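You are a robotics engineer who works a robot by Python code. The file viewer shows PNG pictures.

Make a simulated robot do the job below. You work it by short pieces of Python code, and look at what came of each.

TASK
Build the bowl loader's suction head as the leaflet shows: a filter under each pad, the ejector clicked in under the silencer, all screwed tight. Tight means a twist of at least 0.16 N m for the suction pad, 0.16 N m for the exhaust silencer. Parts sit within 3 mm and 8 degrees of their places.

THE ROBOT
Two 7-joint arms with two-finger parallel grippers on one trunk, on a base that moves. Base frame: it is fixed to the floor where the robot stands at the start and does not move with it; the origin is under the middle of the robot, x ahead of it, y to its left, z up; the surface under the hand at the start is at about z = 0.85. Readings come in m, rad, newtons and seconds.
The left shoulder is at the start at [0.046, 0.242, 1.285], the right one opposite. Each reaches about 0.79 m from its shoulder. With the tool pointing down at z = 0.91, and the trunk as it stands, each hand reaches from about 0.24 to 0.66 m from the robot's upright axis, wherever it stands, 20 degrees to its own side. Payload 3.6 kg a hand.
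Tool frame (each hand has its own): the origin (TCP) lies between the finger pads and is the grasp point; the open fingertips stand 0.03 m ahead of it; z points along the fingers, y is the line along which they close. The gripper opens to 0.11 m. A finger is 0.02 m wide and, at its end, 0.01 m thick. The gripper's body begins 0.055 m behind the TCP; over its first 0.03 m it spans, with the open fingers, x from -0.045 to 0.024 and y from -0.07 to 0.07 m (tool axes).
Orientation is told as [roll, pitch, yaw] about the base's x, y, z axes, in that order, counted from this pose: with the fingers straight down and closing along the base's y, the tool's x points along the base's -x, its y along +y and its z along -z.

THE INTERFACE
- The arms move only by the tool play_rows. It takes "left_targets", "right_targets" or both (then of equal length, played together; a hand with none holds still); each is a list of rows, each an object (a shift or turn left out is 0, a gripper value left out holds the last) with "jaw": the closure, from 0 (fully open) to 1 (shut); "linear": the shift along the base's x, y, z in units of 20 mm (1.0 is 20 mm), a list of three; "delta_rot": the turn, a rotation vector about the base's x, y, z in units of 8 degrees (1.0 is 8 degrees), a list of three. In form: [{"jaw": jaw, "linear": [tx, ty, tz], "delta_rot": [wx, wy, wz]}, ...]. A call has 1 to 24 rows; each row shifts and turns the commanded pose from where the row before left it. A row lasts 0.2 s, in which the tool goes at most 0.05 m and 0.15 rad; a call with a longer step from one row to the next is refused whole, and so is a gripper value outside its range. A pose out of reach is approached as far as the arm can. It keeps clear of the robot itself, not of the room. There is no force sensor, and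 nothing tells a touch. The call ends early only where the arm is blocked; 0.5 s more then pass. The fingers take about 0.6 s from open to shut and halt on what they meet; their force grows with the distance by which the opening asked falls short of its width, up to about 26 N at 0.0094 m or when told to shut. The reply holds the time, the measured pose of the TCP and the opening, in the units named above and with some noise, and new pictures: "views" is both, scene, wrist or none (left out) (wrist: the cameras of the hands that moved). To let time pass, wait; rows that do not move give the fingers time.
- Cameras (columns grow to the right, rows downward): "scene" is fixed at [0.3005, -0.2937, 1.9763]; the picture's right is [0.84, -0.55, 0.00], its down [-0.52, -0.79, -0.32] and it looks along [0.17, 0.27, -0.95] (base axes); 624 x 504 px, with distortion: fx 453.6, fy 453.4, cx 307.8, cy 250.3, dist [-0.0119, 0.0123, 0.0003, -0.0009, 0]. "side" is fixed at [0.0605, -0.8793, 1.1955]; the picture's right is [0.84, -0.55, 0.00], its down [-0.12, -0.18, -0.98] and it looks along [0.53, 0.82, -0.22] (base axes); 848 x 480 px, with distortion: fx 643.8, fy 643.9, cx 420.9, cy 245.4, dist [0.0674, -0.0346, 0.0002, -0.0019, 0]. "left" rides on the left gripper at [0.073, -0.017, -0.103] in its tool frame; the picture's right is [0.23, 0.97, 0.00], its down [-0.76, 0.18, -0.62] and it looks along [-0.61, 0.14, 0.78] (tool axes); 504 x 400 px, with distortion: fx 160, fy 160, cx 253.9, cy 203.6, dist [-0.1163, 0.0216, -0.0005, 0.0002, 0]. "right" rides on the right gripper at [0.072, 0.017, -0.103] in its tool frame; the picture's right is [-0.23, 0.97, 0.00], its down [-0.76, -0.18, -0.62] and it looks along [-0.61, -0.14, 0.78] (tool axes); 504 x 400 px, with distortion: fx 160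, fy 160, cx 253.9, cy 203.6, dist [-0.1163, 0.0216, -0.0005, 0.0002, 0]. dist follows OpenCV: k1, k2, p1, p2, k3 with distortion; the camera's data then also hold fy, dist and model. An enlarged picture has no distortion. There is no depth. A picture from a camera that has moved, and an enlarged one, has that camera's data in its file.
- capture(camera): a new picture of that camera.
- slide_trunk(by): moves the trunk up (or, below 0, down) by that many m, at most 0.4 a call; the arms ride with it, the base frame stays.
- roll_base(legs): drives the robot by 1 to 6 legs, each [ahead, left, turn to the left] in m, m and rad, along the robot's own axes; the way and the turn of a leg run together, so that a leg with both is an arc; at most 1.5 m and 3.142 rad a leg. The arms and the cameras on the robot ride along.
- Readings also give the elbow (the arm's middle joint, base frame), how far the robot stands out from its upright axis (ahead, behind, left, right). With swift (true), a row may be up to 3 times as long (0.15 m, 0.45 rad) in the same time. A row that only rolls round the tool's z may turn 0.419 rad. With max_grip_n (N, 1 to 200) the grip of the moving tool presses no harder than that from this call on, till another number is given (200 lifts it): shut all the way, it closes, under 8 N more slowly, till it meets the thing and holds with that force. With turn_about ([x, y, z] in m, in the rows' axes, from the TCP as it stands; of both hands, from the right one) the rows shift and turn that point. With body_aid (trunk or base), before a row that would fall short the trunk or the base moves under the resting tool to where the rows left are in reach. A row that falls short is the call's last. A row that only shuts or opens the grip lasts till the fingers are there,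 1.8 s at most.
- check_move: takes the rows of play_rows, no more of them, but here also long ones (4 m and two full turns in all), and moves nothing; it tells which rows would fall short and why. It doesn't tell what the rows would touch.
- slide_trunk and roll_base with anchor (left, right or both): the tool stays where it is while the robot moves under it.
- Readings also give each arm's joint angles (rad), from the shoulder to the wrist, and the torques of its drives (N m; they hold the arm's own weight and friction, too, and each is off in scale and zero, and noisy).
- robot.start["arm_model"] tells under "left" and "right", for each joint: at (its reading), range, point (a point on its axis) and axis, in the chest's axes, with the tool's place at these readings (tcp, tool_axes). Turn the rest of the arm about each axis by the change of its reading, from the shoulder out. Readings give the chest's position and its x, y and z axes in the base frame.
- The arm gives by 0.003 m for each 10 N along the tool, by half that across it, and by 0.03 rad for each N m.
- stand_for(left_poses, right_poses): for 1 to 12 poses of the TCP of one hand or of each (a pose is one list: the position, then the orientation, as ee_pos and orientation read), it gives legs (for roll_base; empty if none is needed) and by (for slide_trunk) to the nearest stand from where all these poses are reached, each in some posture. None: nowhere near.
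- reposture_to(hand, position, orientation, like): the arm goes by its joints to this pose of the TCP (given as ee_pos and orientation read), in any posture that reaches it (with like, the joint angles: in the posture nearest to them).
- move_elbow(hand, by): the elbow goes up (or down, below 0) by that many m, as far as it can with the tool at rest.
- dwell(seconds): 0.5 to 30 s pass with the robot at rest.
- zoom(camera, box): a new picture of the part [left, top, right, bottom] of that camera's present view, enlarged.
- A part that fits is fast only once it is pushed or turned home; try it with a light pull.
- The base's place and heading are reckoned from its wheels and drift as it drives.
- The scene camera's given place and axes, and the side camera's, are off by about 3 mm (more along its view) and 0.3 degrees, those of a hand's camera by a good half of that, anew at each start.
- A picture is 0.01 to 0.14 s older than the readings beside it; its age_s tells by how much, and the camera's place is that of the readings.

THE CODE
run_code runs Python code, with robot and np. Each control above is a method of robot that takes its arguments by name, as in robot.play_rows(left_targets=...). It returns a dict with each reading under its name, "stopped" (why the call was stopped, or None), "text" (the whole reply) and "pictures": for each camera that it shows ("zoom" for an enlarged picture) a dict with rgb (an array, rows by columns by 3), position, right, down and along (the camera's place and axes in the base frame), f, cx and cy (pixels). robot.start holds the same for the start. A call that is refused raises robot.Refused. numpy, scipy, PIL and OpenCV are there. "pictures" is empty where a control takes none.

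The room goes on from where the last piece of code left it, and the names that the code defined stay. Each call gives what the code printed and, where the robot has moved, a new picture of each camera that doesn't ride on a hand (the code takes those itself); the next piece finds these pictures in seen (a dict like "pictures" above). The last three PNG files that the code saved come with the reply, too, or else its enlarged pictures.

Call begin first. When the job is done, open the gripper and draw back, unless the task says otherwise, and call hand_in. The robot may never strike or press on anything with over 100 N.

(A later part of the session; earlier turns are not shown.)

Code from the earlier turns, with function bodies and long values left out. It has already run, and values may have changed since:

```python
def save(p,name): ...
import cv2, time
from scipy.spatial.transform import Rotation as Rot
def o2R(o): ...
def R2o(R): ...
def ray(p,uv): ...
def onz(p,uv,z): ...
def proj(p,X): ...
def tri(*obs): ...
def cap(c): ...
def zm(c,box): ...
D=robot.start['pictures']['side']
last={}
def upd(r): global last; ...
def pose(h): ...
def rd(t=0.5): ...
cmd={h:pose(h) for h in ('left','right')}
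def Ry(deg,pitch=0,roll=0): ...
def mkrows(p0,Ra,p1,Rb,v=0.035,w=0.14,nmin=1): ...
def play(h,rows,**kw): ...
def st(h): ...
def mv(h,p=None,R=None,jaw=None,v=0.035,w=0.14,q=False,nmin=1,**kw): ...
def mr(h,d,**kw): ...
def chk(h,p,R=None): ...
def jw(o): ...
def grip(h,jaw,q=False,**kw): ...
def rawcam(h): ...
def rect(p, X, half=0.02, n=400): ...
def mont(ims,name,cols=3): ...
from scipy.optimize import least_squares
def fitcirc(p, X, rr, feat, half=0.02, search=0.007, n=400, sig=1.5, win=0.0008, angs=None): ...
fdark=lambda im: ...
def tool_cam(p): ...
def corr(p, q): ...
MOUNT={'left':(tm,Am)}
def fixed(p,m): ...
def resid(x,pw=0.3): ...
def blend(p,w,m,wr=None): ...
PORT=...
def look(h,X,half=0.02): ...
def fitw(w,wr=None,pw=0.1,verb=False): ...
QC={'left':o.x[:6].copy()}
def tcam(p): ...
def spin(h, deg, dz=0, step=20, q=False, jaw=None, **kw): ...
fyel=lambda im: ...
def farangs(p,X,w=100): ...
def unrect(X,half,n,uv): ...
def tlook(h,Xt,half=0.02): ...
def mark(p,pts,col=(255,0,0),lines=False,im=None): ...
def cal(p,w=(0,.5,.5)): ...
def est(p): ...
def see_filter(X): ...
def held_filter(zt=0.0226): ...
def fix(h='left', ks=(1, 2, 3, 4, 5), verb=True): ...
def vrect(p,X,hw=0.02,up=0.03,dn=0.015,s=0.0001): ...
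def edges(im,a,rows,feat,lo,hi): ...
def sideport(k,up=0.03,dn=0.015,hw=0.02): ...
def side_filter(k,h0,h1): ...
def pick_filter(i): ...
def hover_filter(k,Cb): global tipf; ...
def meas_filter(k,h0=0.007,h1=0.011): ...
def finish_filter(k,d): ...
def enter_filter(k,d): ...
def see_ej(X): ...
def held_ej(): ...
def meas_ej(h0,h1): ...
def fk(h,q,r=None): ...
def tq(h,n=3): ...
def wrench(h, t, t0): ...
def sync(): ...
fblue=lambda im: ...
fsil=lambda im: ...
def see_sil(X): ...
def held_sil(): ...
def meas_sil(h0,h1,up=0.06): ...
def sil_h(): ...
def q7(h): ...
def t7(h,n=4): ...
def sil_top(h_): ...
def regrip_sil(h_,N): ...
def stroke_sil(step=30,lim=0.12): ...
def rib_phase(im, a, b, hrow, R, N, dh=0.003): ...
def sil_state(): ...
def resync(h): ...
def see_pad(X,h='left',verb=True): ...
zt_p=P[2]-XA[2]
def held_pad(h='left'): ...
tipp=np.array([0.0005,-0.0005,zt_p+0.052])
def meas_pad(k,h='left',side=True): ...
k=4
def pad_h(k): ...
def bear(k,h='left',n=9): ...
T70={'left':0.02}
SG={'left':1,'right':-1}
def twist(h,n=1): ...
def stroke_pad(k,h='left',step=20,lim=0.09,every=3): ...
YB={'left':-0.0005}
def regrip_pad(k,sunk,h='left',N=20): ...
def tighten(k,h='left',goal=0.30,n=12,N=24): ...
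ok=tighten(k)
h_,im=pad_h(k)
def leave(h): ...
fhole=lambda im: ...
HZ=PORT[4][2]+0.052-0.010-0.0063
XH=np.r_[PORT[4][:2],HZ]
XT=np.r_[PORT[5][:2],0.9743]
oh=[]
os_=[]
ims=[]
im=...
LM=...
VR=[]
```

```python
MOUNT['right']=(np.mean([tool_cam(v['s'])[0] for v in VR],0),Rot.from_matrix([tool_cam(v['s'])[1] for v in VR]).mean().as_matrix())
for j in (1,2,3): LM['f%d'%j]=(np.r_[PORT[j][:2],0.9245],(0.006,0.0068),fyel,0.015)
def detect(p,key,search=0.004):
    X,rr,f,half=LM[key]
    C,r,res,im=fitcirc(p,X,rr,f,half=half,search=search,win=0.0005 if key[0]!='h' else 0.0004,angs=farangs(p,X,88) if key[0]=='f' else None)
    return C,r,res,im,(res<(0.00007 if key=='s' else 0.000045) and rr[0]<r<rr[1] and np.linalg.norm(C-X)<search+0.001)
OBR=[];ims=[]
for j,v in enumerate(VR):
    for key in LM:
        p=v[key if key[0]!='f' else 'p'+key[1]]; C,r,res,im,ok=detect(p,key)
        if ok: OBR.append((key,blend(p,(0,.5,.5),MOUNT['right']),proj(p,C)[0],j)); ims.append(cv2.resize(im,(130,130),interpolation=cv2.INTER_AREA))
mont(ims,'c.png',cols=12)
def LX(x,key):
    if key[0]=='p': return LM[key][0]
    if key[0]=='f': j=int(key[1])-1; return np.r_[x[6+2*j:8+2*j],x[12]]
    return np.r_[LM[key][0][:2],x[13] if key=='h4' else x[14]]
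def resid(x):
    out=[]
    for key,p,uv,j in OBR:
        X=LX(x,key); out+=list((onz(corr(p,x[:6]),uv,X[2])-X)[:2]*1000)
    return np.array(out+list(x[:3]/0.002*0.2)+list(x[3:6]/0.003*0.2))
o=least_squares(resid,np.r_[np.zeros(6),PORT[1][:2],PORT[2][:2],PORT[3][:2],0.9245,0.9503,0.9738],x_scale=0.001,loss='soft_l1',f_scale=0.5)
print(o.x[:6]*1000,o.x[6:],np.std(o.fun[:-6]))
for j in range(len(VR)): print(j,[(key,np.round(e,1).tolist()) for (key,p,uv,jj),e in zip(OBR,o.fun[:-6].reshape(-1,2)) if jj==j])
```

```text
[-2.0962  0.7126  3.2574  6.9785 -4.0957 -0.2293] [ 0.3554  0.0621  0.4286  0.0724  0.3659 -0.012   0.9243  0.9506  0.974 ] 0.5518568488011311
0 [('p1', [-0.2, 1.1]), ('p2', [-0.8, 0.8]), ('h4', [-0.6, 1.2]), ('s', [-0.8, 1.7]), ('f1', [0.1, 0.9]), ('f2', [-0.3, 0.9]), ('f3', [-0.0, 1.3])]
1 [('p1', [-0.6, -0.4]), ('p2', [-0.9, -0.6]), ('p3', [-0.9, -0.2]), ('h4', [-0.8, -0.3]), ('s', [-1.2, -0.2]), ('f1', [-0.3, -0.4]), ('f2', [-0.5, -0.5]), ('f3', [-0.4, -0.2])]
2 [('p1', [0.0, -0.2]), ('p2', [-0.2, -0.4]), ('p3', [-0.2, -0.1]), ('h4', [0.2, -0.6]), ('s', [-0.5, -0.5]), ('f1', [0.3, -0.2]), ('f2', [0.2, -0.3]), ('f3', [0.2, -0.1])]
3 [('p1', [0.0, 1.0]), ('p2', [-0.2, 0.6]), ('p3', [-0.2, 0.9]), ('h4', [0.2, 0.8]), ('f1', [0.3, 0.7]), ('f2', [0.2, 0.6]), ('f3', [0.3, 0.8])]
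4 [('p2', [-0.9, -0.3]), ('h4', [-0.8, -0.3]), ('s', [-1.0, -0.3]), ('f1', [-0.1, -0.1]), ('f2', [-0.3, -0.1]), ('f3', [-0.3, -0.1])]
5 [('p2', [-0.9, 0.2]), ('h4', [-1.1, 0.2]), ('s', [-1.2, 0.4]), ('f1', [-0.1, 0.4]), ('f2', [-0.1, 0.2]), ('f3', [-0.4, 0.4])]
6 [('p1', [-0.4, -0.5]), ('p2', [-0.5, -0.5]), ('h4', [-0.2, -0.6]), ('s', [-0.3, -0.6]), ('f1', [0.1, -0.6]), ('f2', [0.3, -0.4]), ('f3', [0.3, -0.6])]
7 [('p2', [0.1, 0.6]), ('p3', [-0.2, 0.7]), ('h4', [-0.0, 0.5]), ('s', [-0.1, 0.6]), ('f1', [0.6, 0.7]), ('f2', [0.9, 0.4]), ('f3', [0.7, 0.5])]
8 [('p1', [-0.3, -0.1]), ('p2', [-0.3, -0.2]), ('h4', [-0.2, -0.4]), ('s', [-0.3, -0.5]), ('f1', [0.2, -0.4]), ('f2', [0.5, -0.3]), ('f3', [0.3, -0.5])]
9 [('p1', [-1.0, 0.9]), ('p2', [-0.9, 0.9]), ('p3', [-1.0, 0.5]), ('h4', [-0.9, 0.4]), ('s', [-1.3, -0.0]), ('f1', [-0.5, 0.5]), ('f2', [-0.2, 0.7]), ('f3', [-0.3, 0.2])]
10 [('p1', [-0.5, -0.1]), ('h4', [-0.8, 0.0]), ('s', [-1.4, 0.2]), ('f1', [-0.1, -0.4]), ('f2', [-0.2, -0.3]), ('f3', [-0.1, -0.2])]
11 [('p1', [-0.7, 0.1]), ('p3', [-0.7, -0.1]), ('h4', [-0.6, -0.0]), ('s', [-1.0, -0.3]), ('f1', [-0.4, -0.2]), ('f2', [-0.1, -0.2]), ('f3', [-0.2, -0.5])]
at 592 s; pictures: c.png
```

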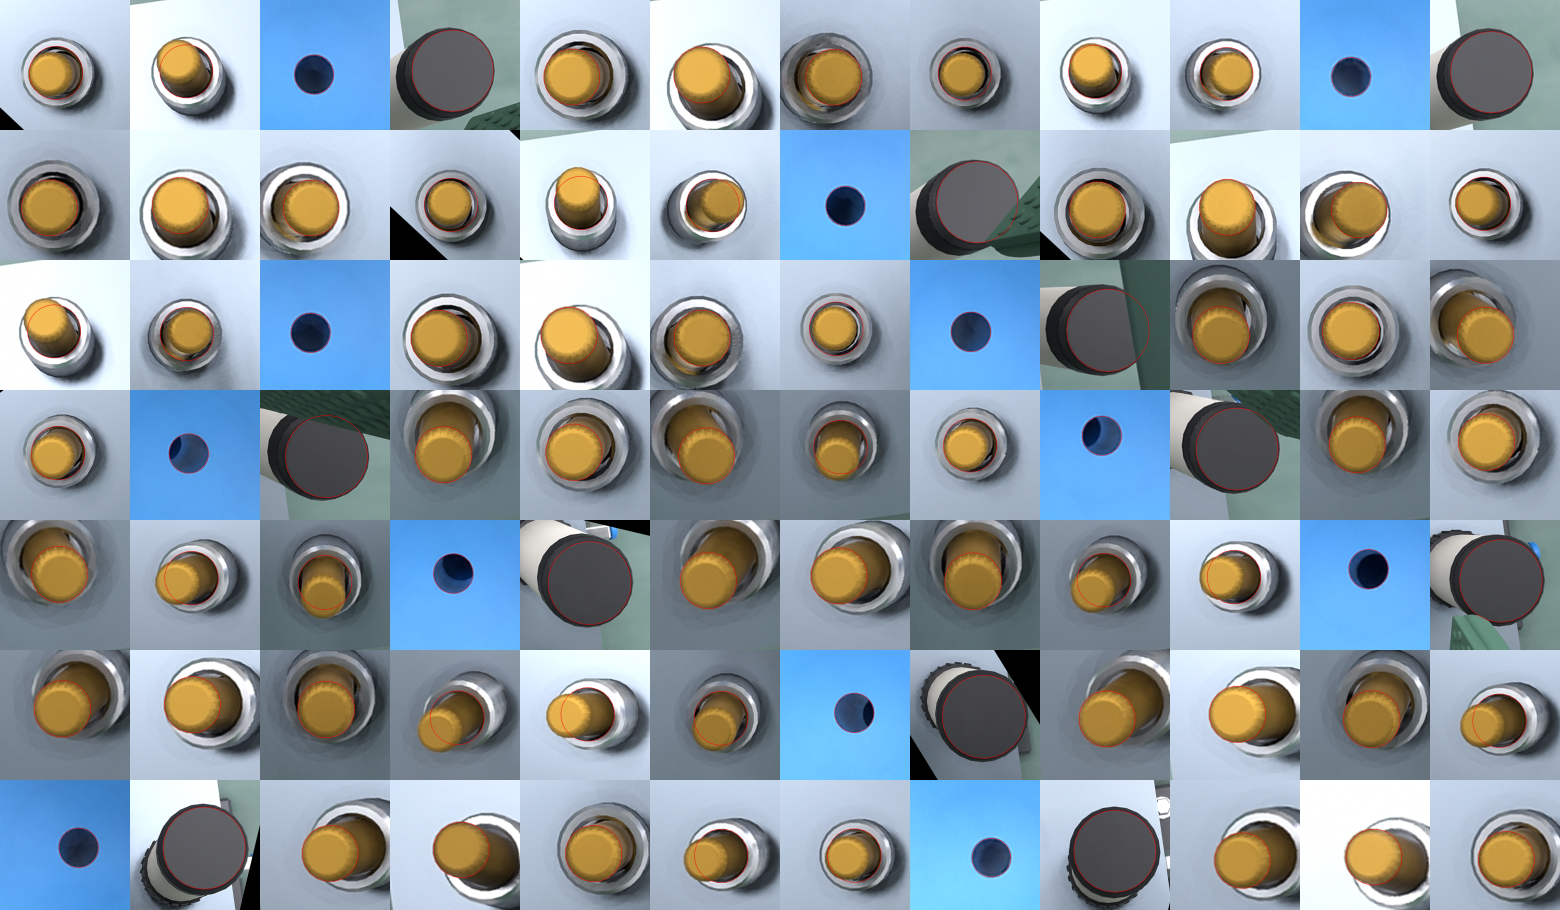

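```python
nv=len(VR)
def resid(x):
    out=[]
    for key,p,uv,j in OBR:
        X=LX(x,key); pc=corr(p,x[:6]); pc['position']=pc['position']+x[15:18]+x[18+3*j:21+3*j]
        out+=list((onz(pc,uv,X[2])-X)[:2]/0.00012)
    return np.array(out+list(x[:3]/0.002)+list(x[3:6]/0.004)+list(x[15:18]/0.001)+list(x[18:]/0.00045))
o=least_squares(resid,np.r_[o.x,np.zeros(3+3*nv)],x_scale=0.001,loss='soft_l1')
print(o.x[:6]*1000,o.x[6:15],o.x[15:18]*1000,np.std(o.fun[:2*len(OBR)])*0.12)
QC['right']=o.x[:6].copy()
for key in LM: LM[key]=(LX(o.x,key),)+LM[key][1:]
def fix2(h,keys=None,verb=True,search=0.003):
    obs=[]
    for key in (keys or LM):
        X=LM[key][0]; c=rawcam(h); loc=(X-c['position']); 
        uv=proj(c,X)[0]
        if loc@c['along']<0.05 or not(12<uv[0]<492 and 12<uv[1]<215): continue
        p=cal(look(h,X,0.022)); C,r,res,im,ok=detect(p,key,search)
        if ok: obs.append((key,p,proj(p,C)[0],X))
    def mod(p,x):
        q=dict(p); q['position']=p['position']+x[:3]; dR=Rot.from_rotvec(x[3:]).as_matrix()
        for a in ('right','down','along'): q[a]=dR@p[a]
        return q
    f=lambda x:np.r_[np.concatenate([(onz(mod(p,x),uv,X[2])-X)[:2] for k,p,uv,X in obs])/0.00012,x[:3]/0.0007,x[3:]/0.0015]
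    o=least_squares(f,np.zeros(6),x_scale=0.001,loss='soft_l1')
    P,R=est(mod(obs[0][1],o.x))
    if verb: print('fix',[k for k,*_ in obs],'shift',np.round(o.x*1000,2),'rms',round(np.std(o.fun[:-6])*0.12,2),'P',P)
    return P,R
fix2('right')
spin('right',240,q=True)
XB=np.array([0.489,-0.394,0.9028])
mv('right',[0.43,-0.2,1.08],Ry(-40),q=True); mv('right',[0.47,-0.39,1.03],Ry(-50),jaw=jw(0.062),q=True); mv('right',[XB[0],XB[1],0.97],v=0.02); rd(0.5)
C,P,p,im=see_pad(XB,'right'); mont([cap('right'),im],'a.png')
```

```text
[-2.7606 -0.2228  1.2381  3.4836 -0.6598 -2.5243] [ 0.3557  0.0621  0.4292  0.0725  0.3665 -0.0122  0.9238  0.9515  0.9743] [ 0.6852 -0.0935 -1.4224] 0.06121680666541001
fix ['p1', 'p3', 'h4', 's', 'f1', 'f2', 'f3'] shift [ 0.37  0.32 -1.66  0.   -1.9  -0.55] rms 0.07 P [ 0.3998 -0.0005  1.0906]
right t 599.7 p [ 0.4899 -0.3941  0.9694] o [  0.    0.1 -50. ] err mm [ 0.9 -0.1 -0.6] mrad [2. 1. 1.] open 0.0621 q7 -2.173 tq [10.82, 1.25, 8.59, -2.27, -0.12, -0.02, 0.07]
pad [ 0.4844 -0.3951  0.9028] r 20.18 0.03 tcp [ 0.4897 -0.394   0.9701] off mm [ -5.27  -1.05 -67.29]
at 600 s; pictures: scene, side, a.png
```

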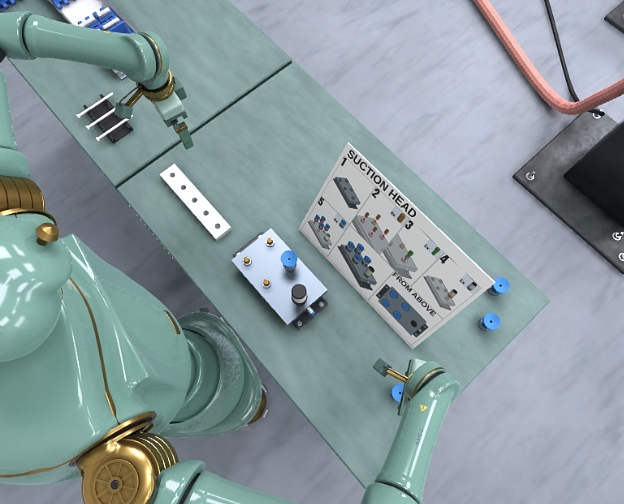

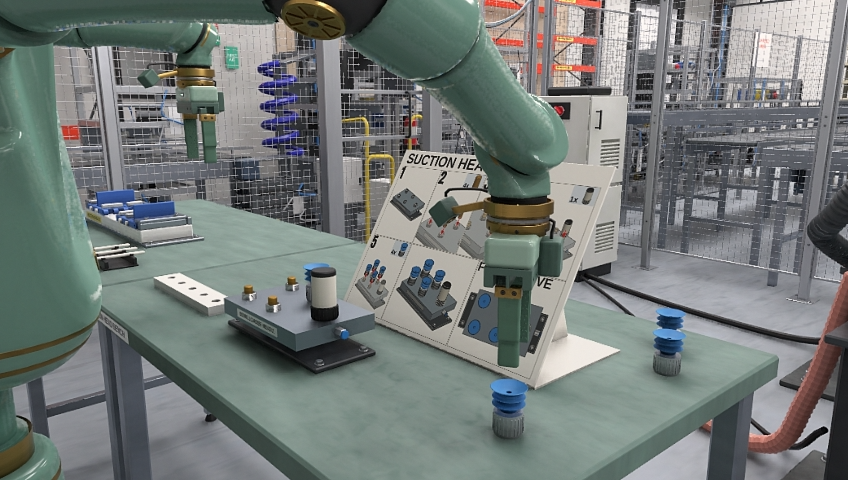

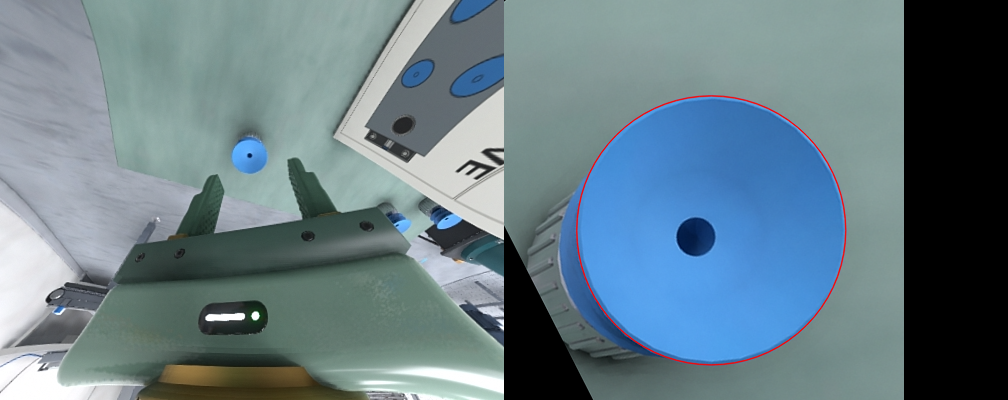

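```python
YB['right']=0.0
def pick_pad(h,X):
    global zt_p
    X=np.array(X,float)
    C,P,p,im=see_pad(X,h); X[:2]=C[:2]
    mr(h,[(C-P)[0],(C-P)[1],X[2]+0.043-P[2]],v=0.012,q=True); rd(0.5)
    C,P,p,im=see_pad(X,h); assert np.linalg.norm((C-P)[:2])<0.004; X[:2]=C[:2]
    mr(h,[(C-P)[0]*.7,(C-P)[1]*.7,X[2]-0.0105-P[2]],v=0.012,q=True); rd(0.5)
    for it in range(4):
        C,P,p,im=see_pad(X,h); d=C-P-cmd[h][1]@[0,YB[h],0]
        if np.linalg.norm(d[:2])<0.0008: break
        mr(h,[d[0]*.6,d[1]*.6,0],q=True); rd(0.5)
    grip(h,1.0,max_grip_n=10,q=True); grip(h,1.0,max_grip_n=20); zt_p=P[2]-X[2]
    assert 0.034<last[h+'_opening']<0.04
    held_pad(h); mr(h,[0,0,0.02],v=0.008,q=True); mr(h,[0,0,0.06],v=0.02,q=True); rd(0.5)
    return held_pad(h)
XB=np.array([0.485,-0.3957,0.9043])
C,Ch=pick_pad('right',XB)
z2=look('side',pose('right')[0]-[0,0,0.015],0.04); save(z2,'b.png'); save(tlook('right',[0,0,0.012],0.04),'a.png')
```

```text
pad [ 0.4842 -0.3946  0.9043] r 20.01 0.03 tcp [ 0.4897 -0.394   0.9701] off mm [ -5.48  -0.57 -65.79]
pad [ 0.4855 -0.3928  0.9043] r 19.89 0.03 tcp [ 0.4855 -0.3935  0.9472] off mm [  0.05   0.65 -42.94]
pad [ 0.485  -0.3939  0.9043] r 19.94 0.04 tcp [ 0.4854 -0.3941  0.8939] off mm [-0.48  0.15 10.39]
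right t 605.4 p [ 0.4855 -0.3928  0.8952] o [ -0.1   0.1 -50. ] err mm [1.9 1.3 1.4] mrad [0. 3. 1.] open 0.037 q7 -2.138 tq [10.91, 2.56, 7.67, -2.21, 0.01, 0.04, -0.02]
held rim [  0.2117  -0.1972 -10.3904] 19.91 hole [ 0.8487 -0.1196 -4.8904] 2.98
held rim [  0.1713  -0.1638 -10.3904] 19.87 hole [ 0.8478 -0.1185 -4.8904] 2.97
at 608 s; pictures: scene, side, b.png, a.png
```

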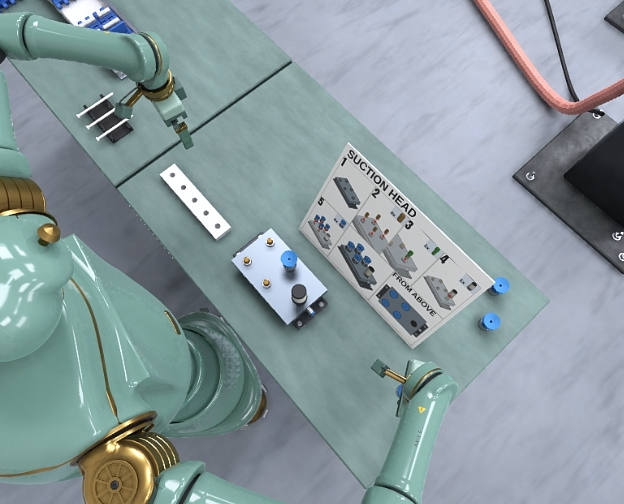

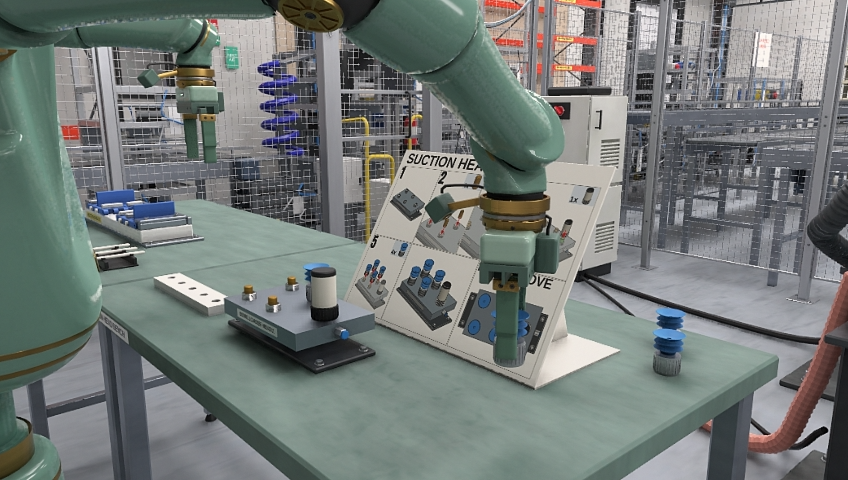

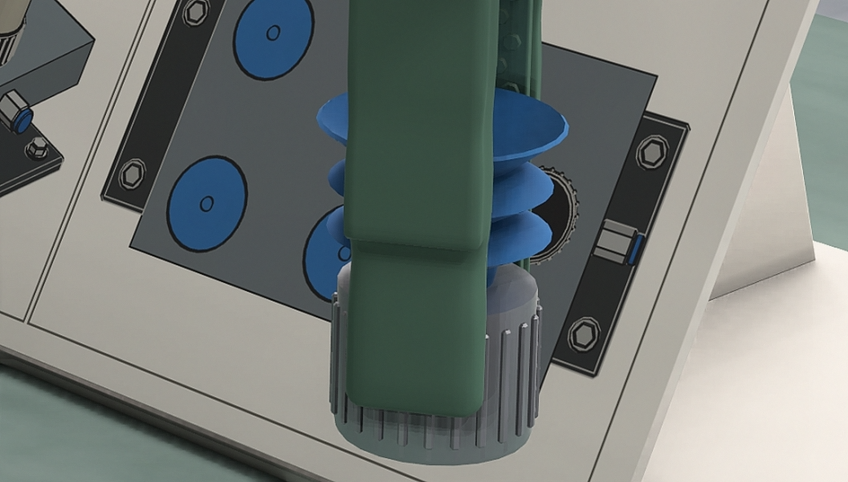

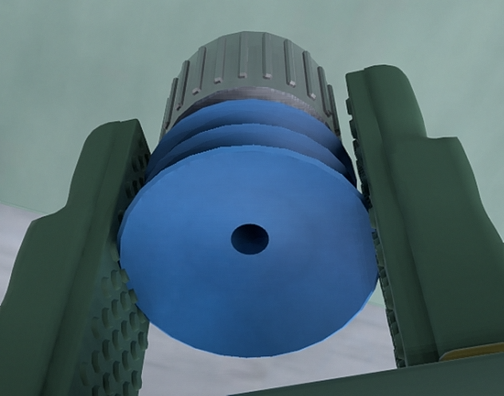

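```python
def nut_side(k,h0,h1):
    im,a,b,e=sideport(k,up=0.075,hw=0.03); return im
def meas_pad(k,h):
    P,R=fix2(h,[key for key in LM if key not in ('p%d'%k,'f%d'%k)])
    d=P+R@tipp-PORT[k]; e=PORT[k][:2]-D['position'][:2]; e=np.array([e[1],-e[0]])/np.linalg.norm(e)
    print('tip-port',np.round(d*1000,2),'expected side offset',round(d[:2]@e*1000,2)); return d
def approach(k,h,C,yaw):
    global tipp
    tipp=np.array([C[0],C[1],zt_p+0.052])
    T=PORT[k]-(Ry(yaw)@tipp)*[1,1,0]
    mv(h,[T[0],T[1],1.05],Ry(yaw),q=True); mv(h,[T[0],T[1],1.015],v=0.015,q=True); rd(0.5)
    d=meas_pad(k,h); assert np.linalg.norm(d[:2])<0.005
    mr(h,[-d[0]*.8,-d[1]*.8,0.017-d[2]],v=0.008,q=True); rd(0.5); d=meas_pad(k,h); st(h); return d
mv('right',[0.46,-0.38,1.05],q=True); mv('right',[0.43,-0.15,1.05],Ry(-20),q=True)
k=2; d=approach(k,'right',C,8)
mont([sideport(k,up=0.075,hw=0.03)[0],look('right',PORT[k],0.03)],'a.png')
```

```text
fix ['p1', 'h4', 's', 'f1', 'f3'] shift [ 0.6  -0.08 -0.89  0.34 -0.12  0.76] rms 0.04 P [0.4308 0.0721 1.0135]
tip-port [ 1.28  0.02 56.63] expected side offset 1.18
fix ['p3', 'h4', 's', 'f1', 'f3'] shift [ 1.14 -0.3  -1.66  0.67 -0.06  0.31] rms 0.03 P [0.43   0.0728 0.9756]
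tip-port [ 0.48  0.74 18.81] expected side offset 0.18
right t 616.9 p [0.4291 0.073  0.9774] o [0.2 0.1 7.8] err mm [0.7 0.8 2. ] mrad [ 3.  1. -3.] open 0.037 q7 -2.279 tq [11.91, 1.61, 8.41, -2.32, -0.03, 0.03, -0.05]
at 617 s; pictures: scene, side, a.png
```

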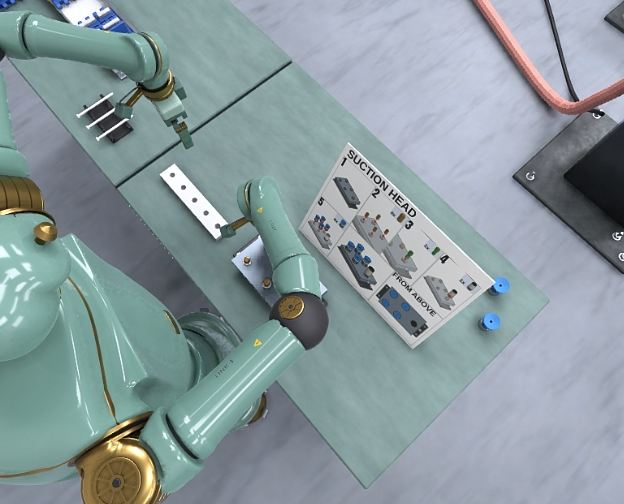

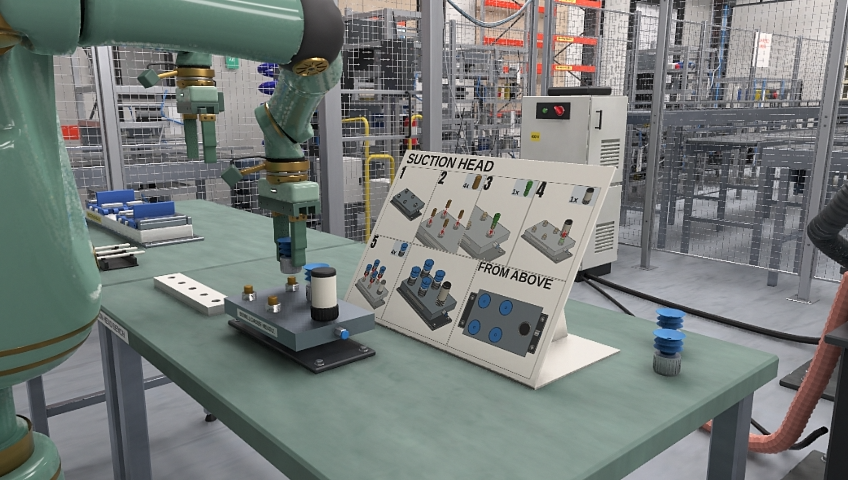

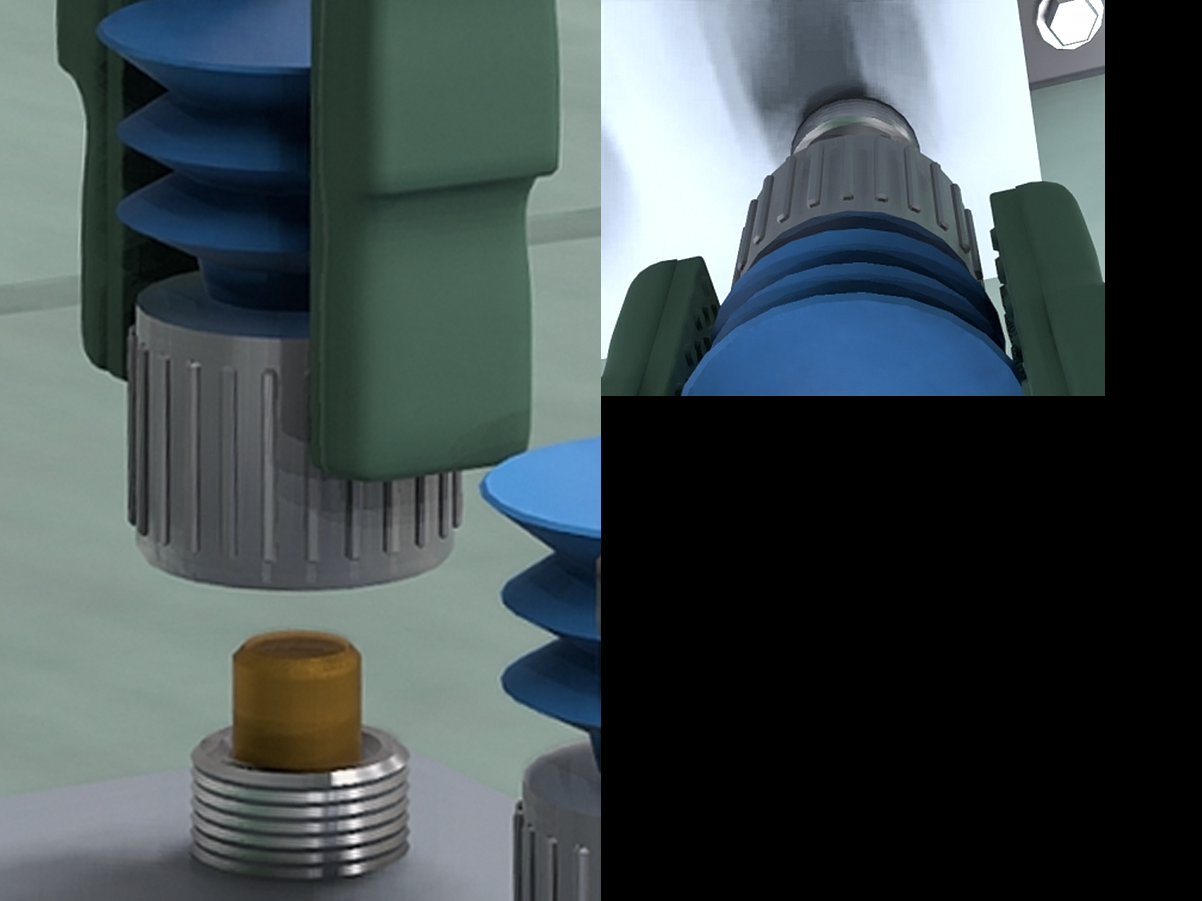

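```python
h='right'; tipp[0]+=0.0007
mr(h,[0.0002,-0.0005,0.002-d[2]],v=0.0025,q=True); t0=tq(h,4); print('t0',t0); d=meas_pad(k,h); im0=sideport(k,up=0.055,hw=0.03)[0]
assert np.linalg.norm(d[:2])<0.0015
mr(h,[-d[0]*.6,-d[1]*.6,0],q=True)
ims=bear(k,h); held_pad(h); mont([im0,ims[-1]],'a.png')
```

```text
t0 [11.5525  0.83    8.255  -2.055  -0.045  -0.025   0.04  ]
fix ['p1', 'p3', 'h4', 's', 'f1', 'f3'] shift [ 0.6   0.54 -1.4   0.48 -0.26 -0.11] rms 0.04 P [0.4294 0.0723 0.9579]
tip-port [-0.8   0.15  1.12] expected side offset -0.8
cmd z 0.9571 p [0.43   0.0719 0.9574] W [ 0.38 -0.59  0.85  0.    0.1   0.01] h [0.55, None]
cmd z 0.9556 p [0.4308 0.0724 0.9559] W [-1.12 -1.05  0.92  0.1  -0.18  0.02] h [-0.9, None]
cmd z 0.9541 p [0.4306 0.0724 0.9543] W [ 0.13 -0.07 -0.06 -0.13  0.02  0.02] h [-2.25, None]
cmd z 0.9526 p [0.4303 0.0718 0.9537] W [ 1.13  0.28  0.5  -0.21  0.22  0.02] h [-3.55, None]
cmd z 0.9511 p [0.4298 0.072  0.9509] W [ 1.62 -0.36 -1.73 -0.08  0.15 -0.01] h [-5.0, None]
cmd z 0.9496 p [0.4298 0.072  0.9509] W [ 0.25 -1.87 -4.03  0.04 -0.06  0.06] h [-5.1, None]
held rim [  0.3875  -0.1983 -10.3904] 19.87 hole [ 0.9847 -0.1199 -4.8904] 2.96
at 631 s; pictures: scene, side, a.png
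```

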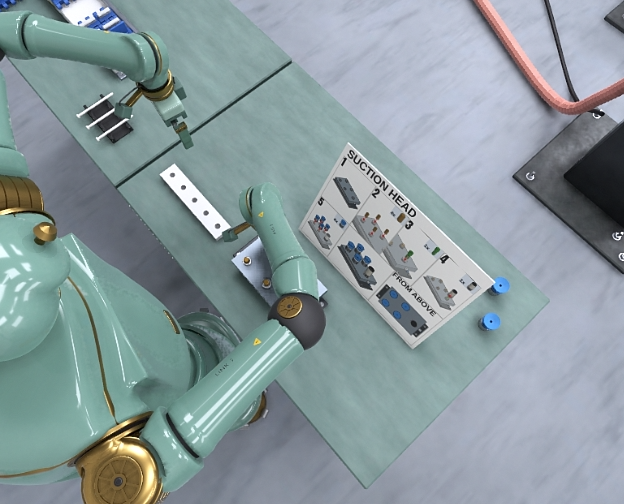

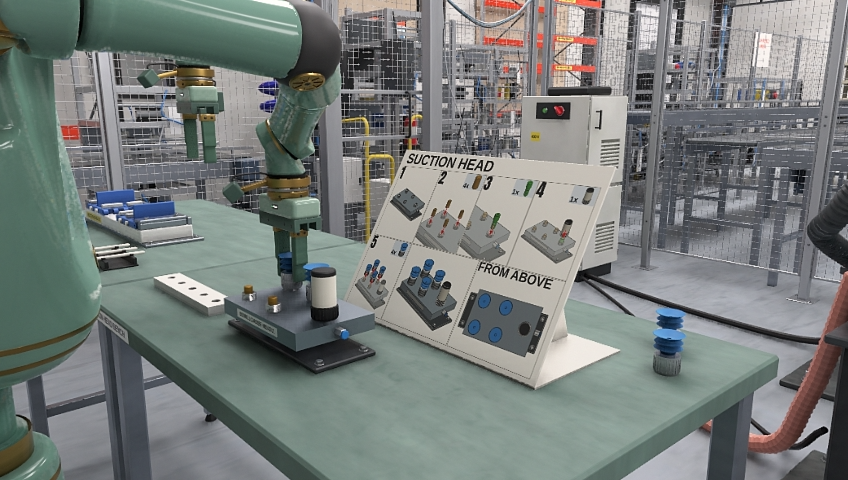

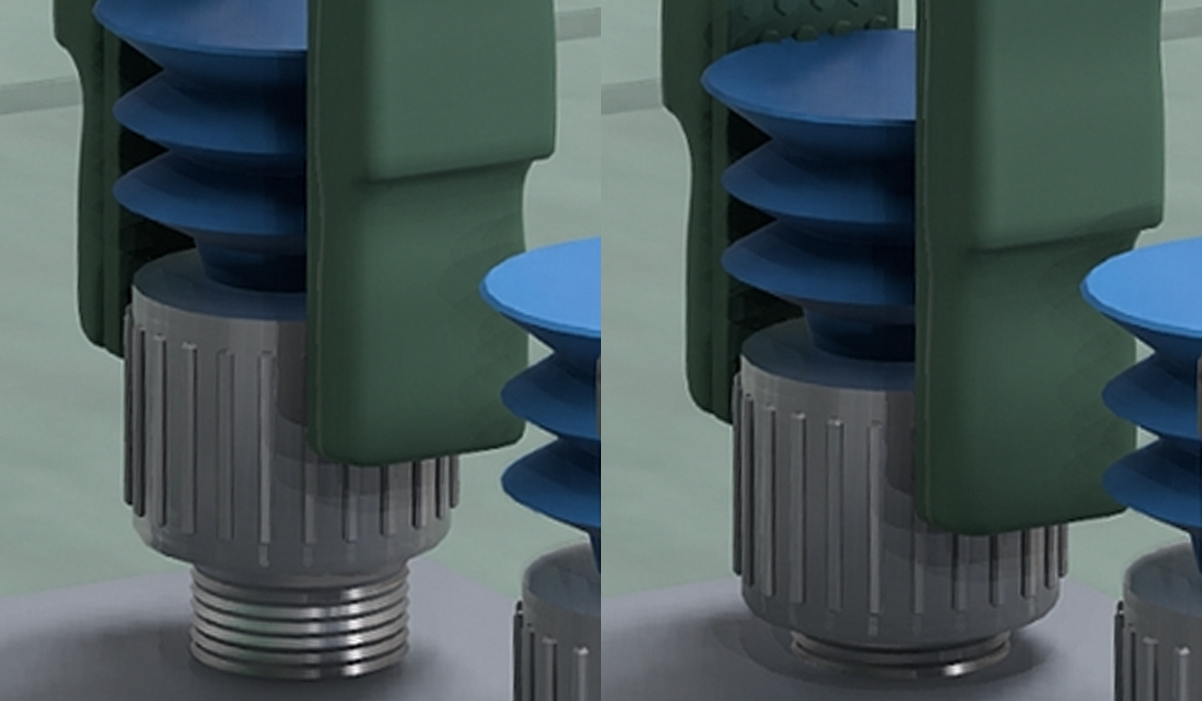

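```python
T70['right']=0.02; ZO={'left':0.0,'right':0.0014}
hit=stroke_pad(k,h,lim=0.11); st(h); held_pad(h); h_,im=pad_h(k); print(h_)
save({'rgb':im},'a.png'); save(cap('right'),'b.png')
```

```text
twist up [0.17 0.09] q7 -1.595
turned 40
right t 633.5 p [0.4297 0.0715 0.9508] o [  0.1   0.  -32. ] err mm [ 0.6 -0.1  1.4] mrad [ 1. -1. -0.] open 0.0369 q7 -1.595 tq [10.98, 0.72, 7.2, -2.74, -0.25, -0.18, 0.11]
held rim [  0.3076  -0.2086 -10.3904] 19.8 hole [ 1.0011 -0.1315 -4.8904] 2.97
[-5.1, -5.05]
at 633 s; pictures: scene, side, a.png, b.png
```

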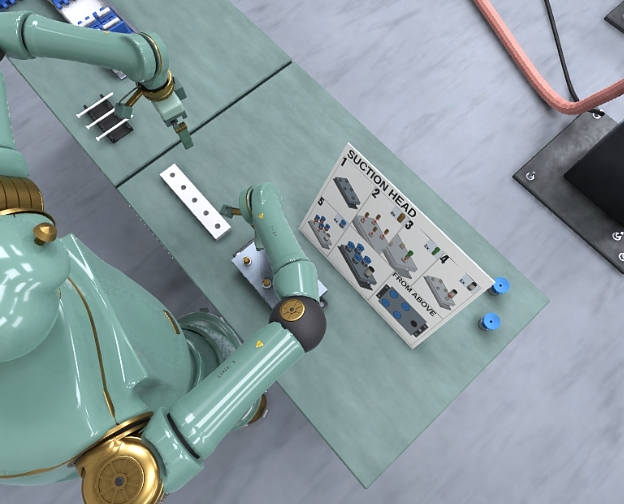

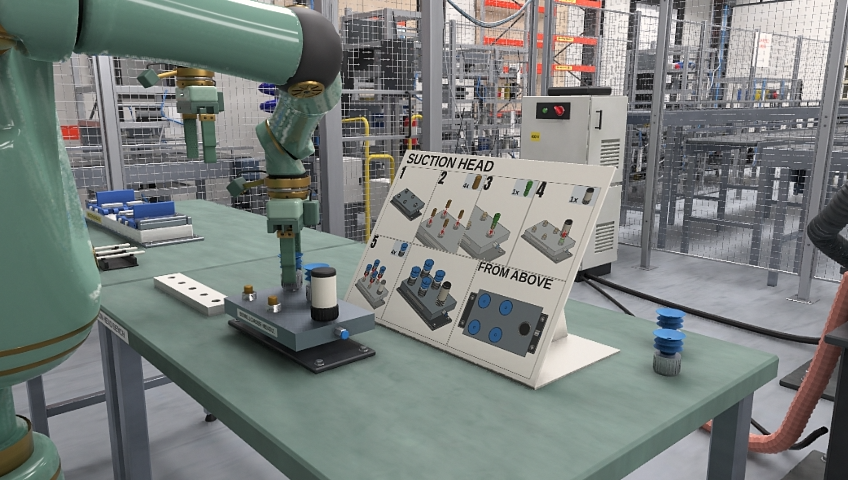

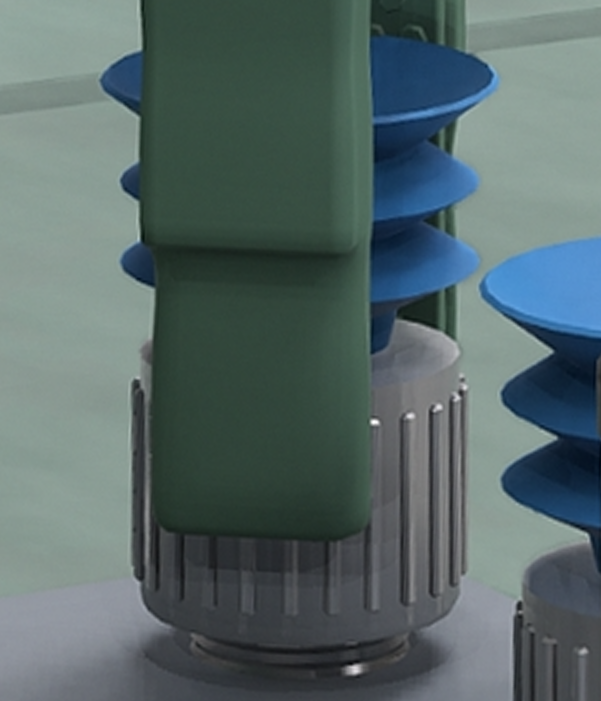

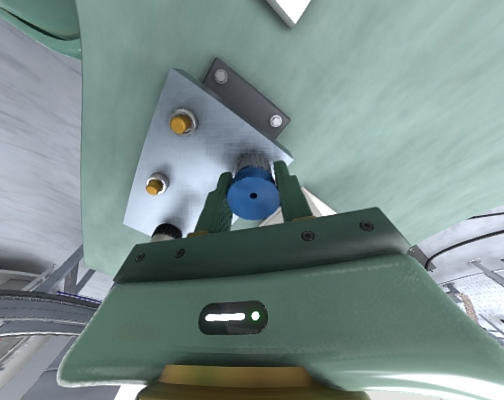

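```python
print(twist(h,8))
for i in range(5):
    spin(h,-10,dz=-0.0015*10/360,step=5,q=True); t=twist(h,4); print(q7(h),t,round(t.mean(),3),pad_h(k)[0])
    if t.mean()>0.17: break
save({'rgb':pad_h(k)[1]},'a.png')
```

```text
[ 0.09 -0.08  0.04  0.02  0.04  0.02  0.   -0.05  0.02]
-1.422 [ 0.11  0.01  0.01  0.02 -0.01] 0.028 [None, -5.1]
-1.253 [ 0.07  0.05  0.02 -0.03  0.08] 0.038 [None, -5.15]
-1.084 [0.12 0.   0.02 0.   0.06] 0.04 [None, -5.2]
-0.915 [0.01 0.04 0.05 0.03 0.02] 0.03 [None, -5.25]
-0.744 [0.07 0.1  0.09 0.05 0.01] 0.064 [None, -5.3]
at 651 s; pictures: scene, side, a.png
```

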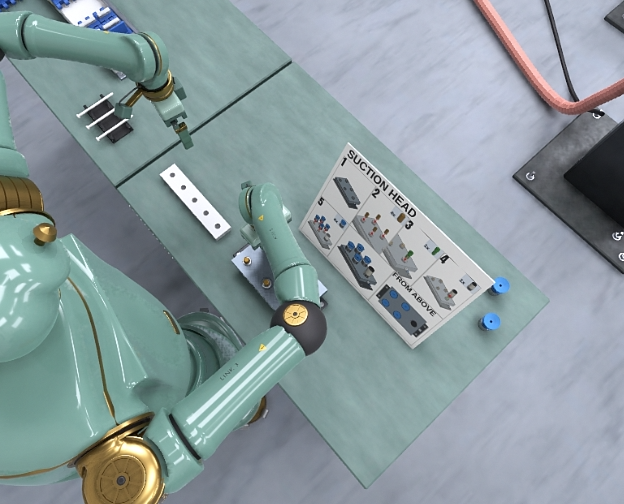

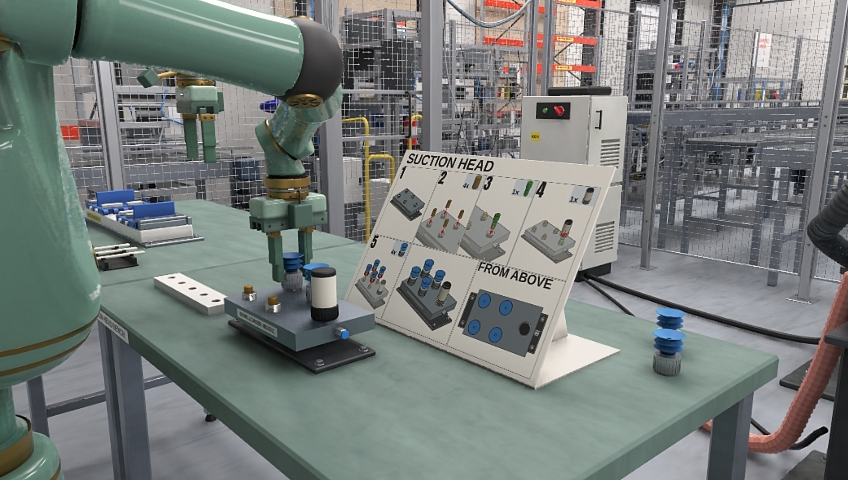

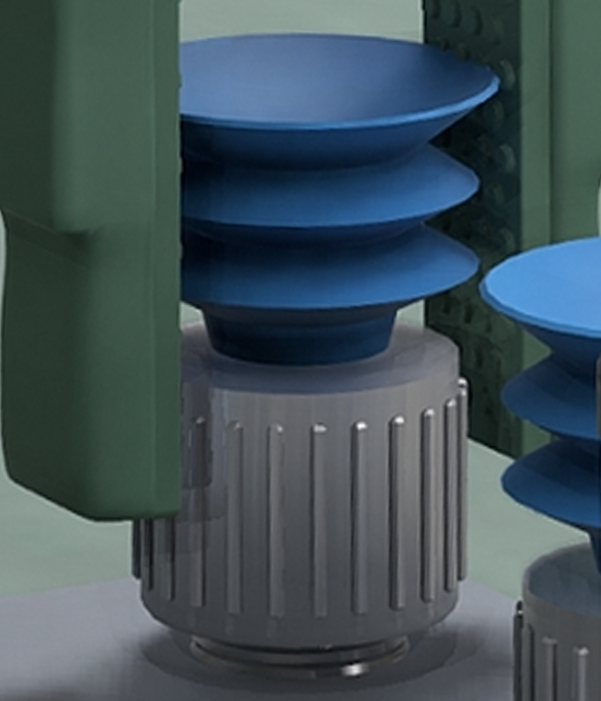

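```python
def stroke_pad(k,h='left',step=20,lim=0.09,every=5):
    global TURN
    i=0; hit=False; log=[]
    while SG[h]*q7(h)-np.radians(step)>-2.7:
        spin(h,-step,dz=-0.0015*step/360,step=10,q=True); t=twist(h,2)[1:]; i+=1; TURN+=step
        if t.mean()>lim: t=np.r_[t,twist(h,4)[1:]]
        log.append(round(float(t.mean()),2))
        if i%every==0: print('q7',q7(h),'twist',log[-every:],'h',pad_h(k)[0])
        if t.mean()>lim: hit=True; print('twist up',t,'q7',q7(h)); break
    print('turned',i*step,'total',TURN); return hit
def regrip_pad(k,h='left',N=20):
    grip(h,jw(0.051),q=True)
    spin(h,np.degrees(2.7-SG[h]*q7(h)),q=True); rd(0.5)
    X=PORT[k]+[0,0,0.052-0.0055-TURN/360*0.0015+ZO[h]]
    for it in range(3):
        C,P,p,im=see_pad(X,h,verb=False); d=C-P-cmd[h][1]@[0.0003,YB[h],0]; print('regrip off',np.round(d*1000,2))
        assert np.linalg.norm(d[:2])<0.004
        if np.linalg.norm(d[:2])<0.0008: break
        mr(h,[d[0]*.6,d[1]*.6,0],q=True); rd(0.5)
    grip(h,1.0,max_grip_n=N,q=True); print('open',last[h+'_opening'],'h',pad_h(k)[0])
def screw(k,h):
    for s_ in range(5):
        if stroke_pad(k,h): return True
        if TURN>1180: return False
        regrip_pad(k,h)
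TURN=90; YB['right']=-0.0002
print(screw(k,h)); h_,im=pad_h(k); print(h_); save({'rgb':im},'a.png')
```

```text
q7 0.901 twist [-0.01, 0.07, 0.07, 0.0, 0.06] h [-5.75, None]
q7 2.527 twist [-0.01, 0.03, -0.03, 0.01, 0.03] h [-7.15, -6.15]
turned 200 total 290
regrip off [-0.47 -0.45 11.11]
open 0.0372 h [-6.3, None]
q7 -0.71 twist [-0.06, -0.04, -0.01, 0.03, -0.03] h [None, -6.5]
q7 0.965 twist [-0.02, 0.06, 0.05, -0.01, 0.02] h [-7.0, None]
q7 2.562 twist [-0.08, -0.08, 0.04, 0.04, 0.01] h [-8.5, -7.45]
turned 300 total 590
regrip off [-0.97  0.41 10.29]
regrip off [-0.17 -0.39 10.46]
open 0.0372 h [-7.5, None]
q7 -0.721 twist [-0.04, -0.06, -0.04, 0.02, -0.08] h [None, -7.8]
q7 0.942 twist [0.07, 0.02, 0.02, -0.06, -0.03] h [-8.3, None]
q7 2.545 twist [-0.1, -0.07, -0.02, -0.04, 0.03] h [-7.4, -8.75]
turned 300 total 890
regrip off [-0.28 -0.37  8.81]
open 0.0373 h [-8.75, None]
q7 -0.745 twist [-0.09, -0.06, -0.05, 0.02, -0.06] h [None, -9.05]
twist up [0.25 0.21 0.13 0.22 0.13 0.16] q7 0.599
turned 180 total 1070
True
[-9.55, None]
at 757 s; pictures: scene, side, a.png
```

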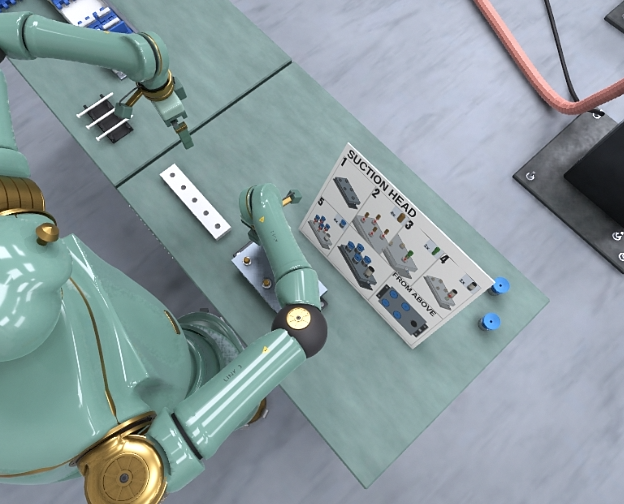

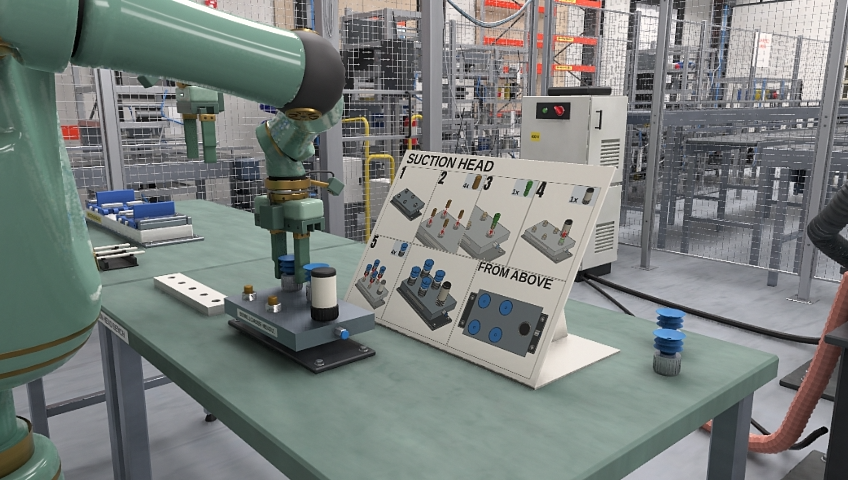

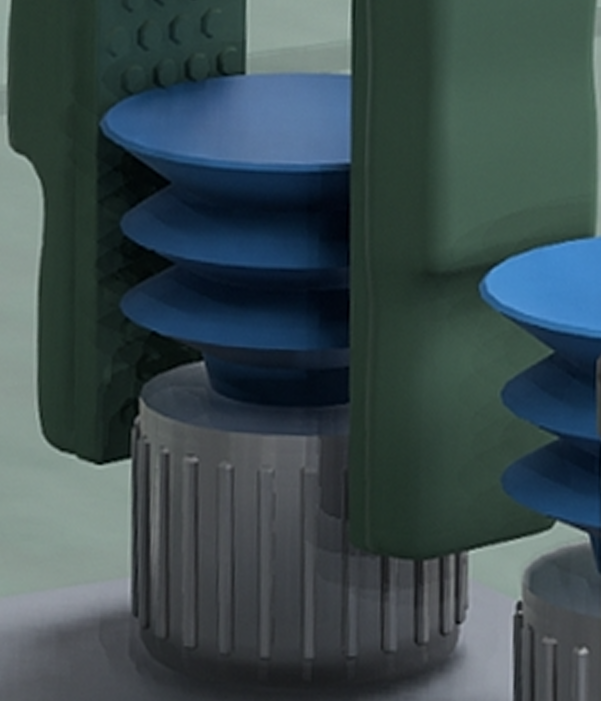

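```python
def tighten(k,h='left',goal=0.29,n=10,N=24,ns=5):
    grip(h,1.0,max_grip_n=N,q=True)
    for i in range(n):
        if SG[h]*q7(h)<-2.85: print('wrist at its end'); return False
        spin(h,-3,step=1.5,q=True); t=twist(h,ns)[1:]; print('q7',q7(h),'twist',t,round(t.mean(),3))
        if t.mean()>goal: return True
    return False
ok=tighten(k,h); print(ok); h_,im=pad_h(k); print(h_); save({'rgb':im},'a.png')
```

```text
q7 0.648 twist [0.31 0.21 0.25 0.22 0.22] 0.242
q7 0.696 twist [0.31 0.25 0.23 0.15 0.25] 0.238
q7 0.752 twist [0.3  0.26 0.23 0.21 0.26] 0.252
q7 0.796 twist [0.28 0.28 0.34 0.28 0.24] 0.284
q7 0.846 twist [0.29 0.31 0.35 0.26 0.21] 0.284
q7 0.904 twist [0.27 0.28 0.16 0.27 0.23] 0.242
q7 0.939 twist [0.48 0.45 0.53 0.43 0.44] 0.466
True
[-9.5, None]
at 780 s; pictures: scene, side, a.png
```

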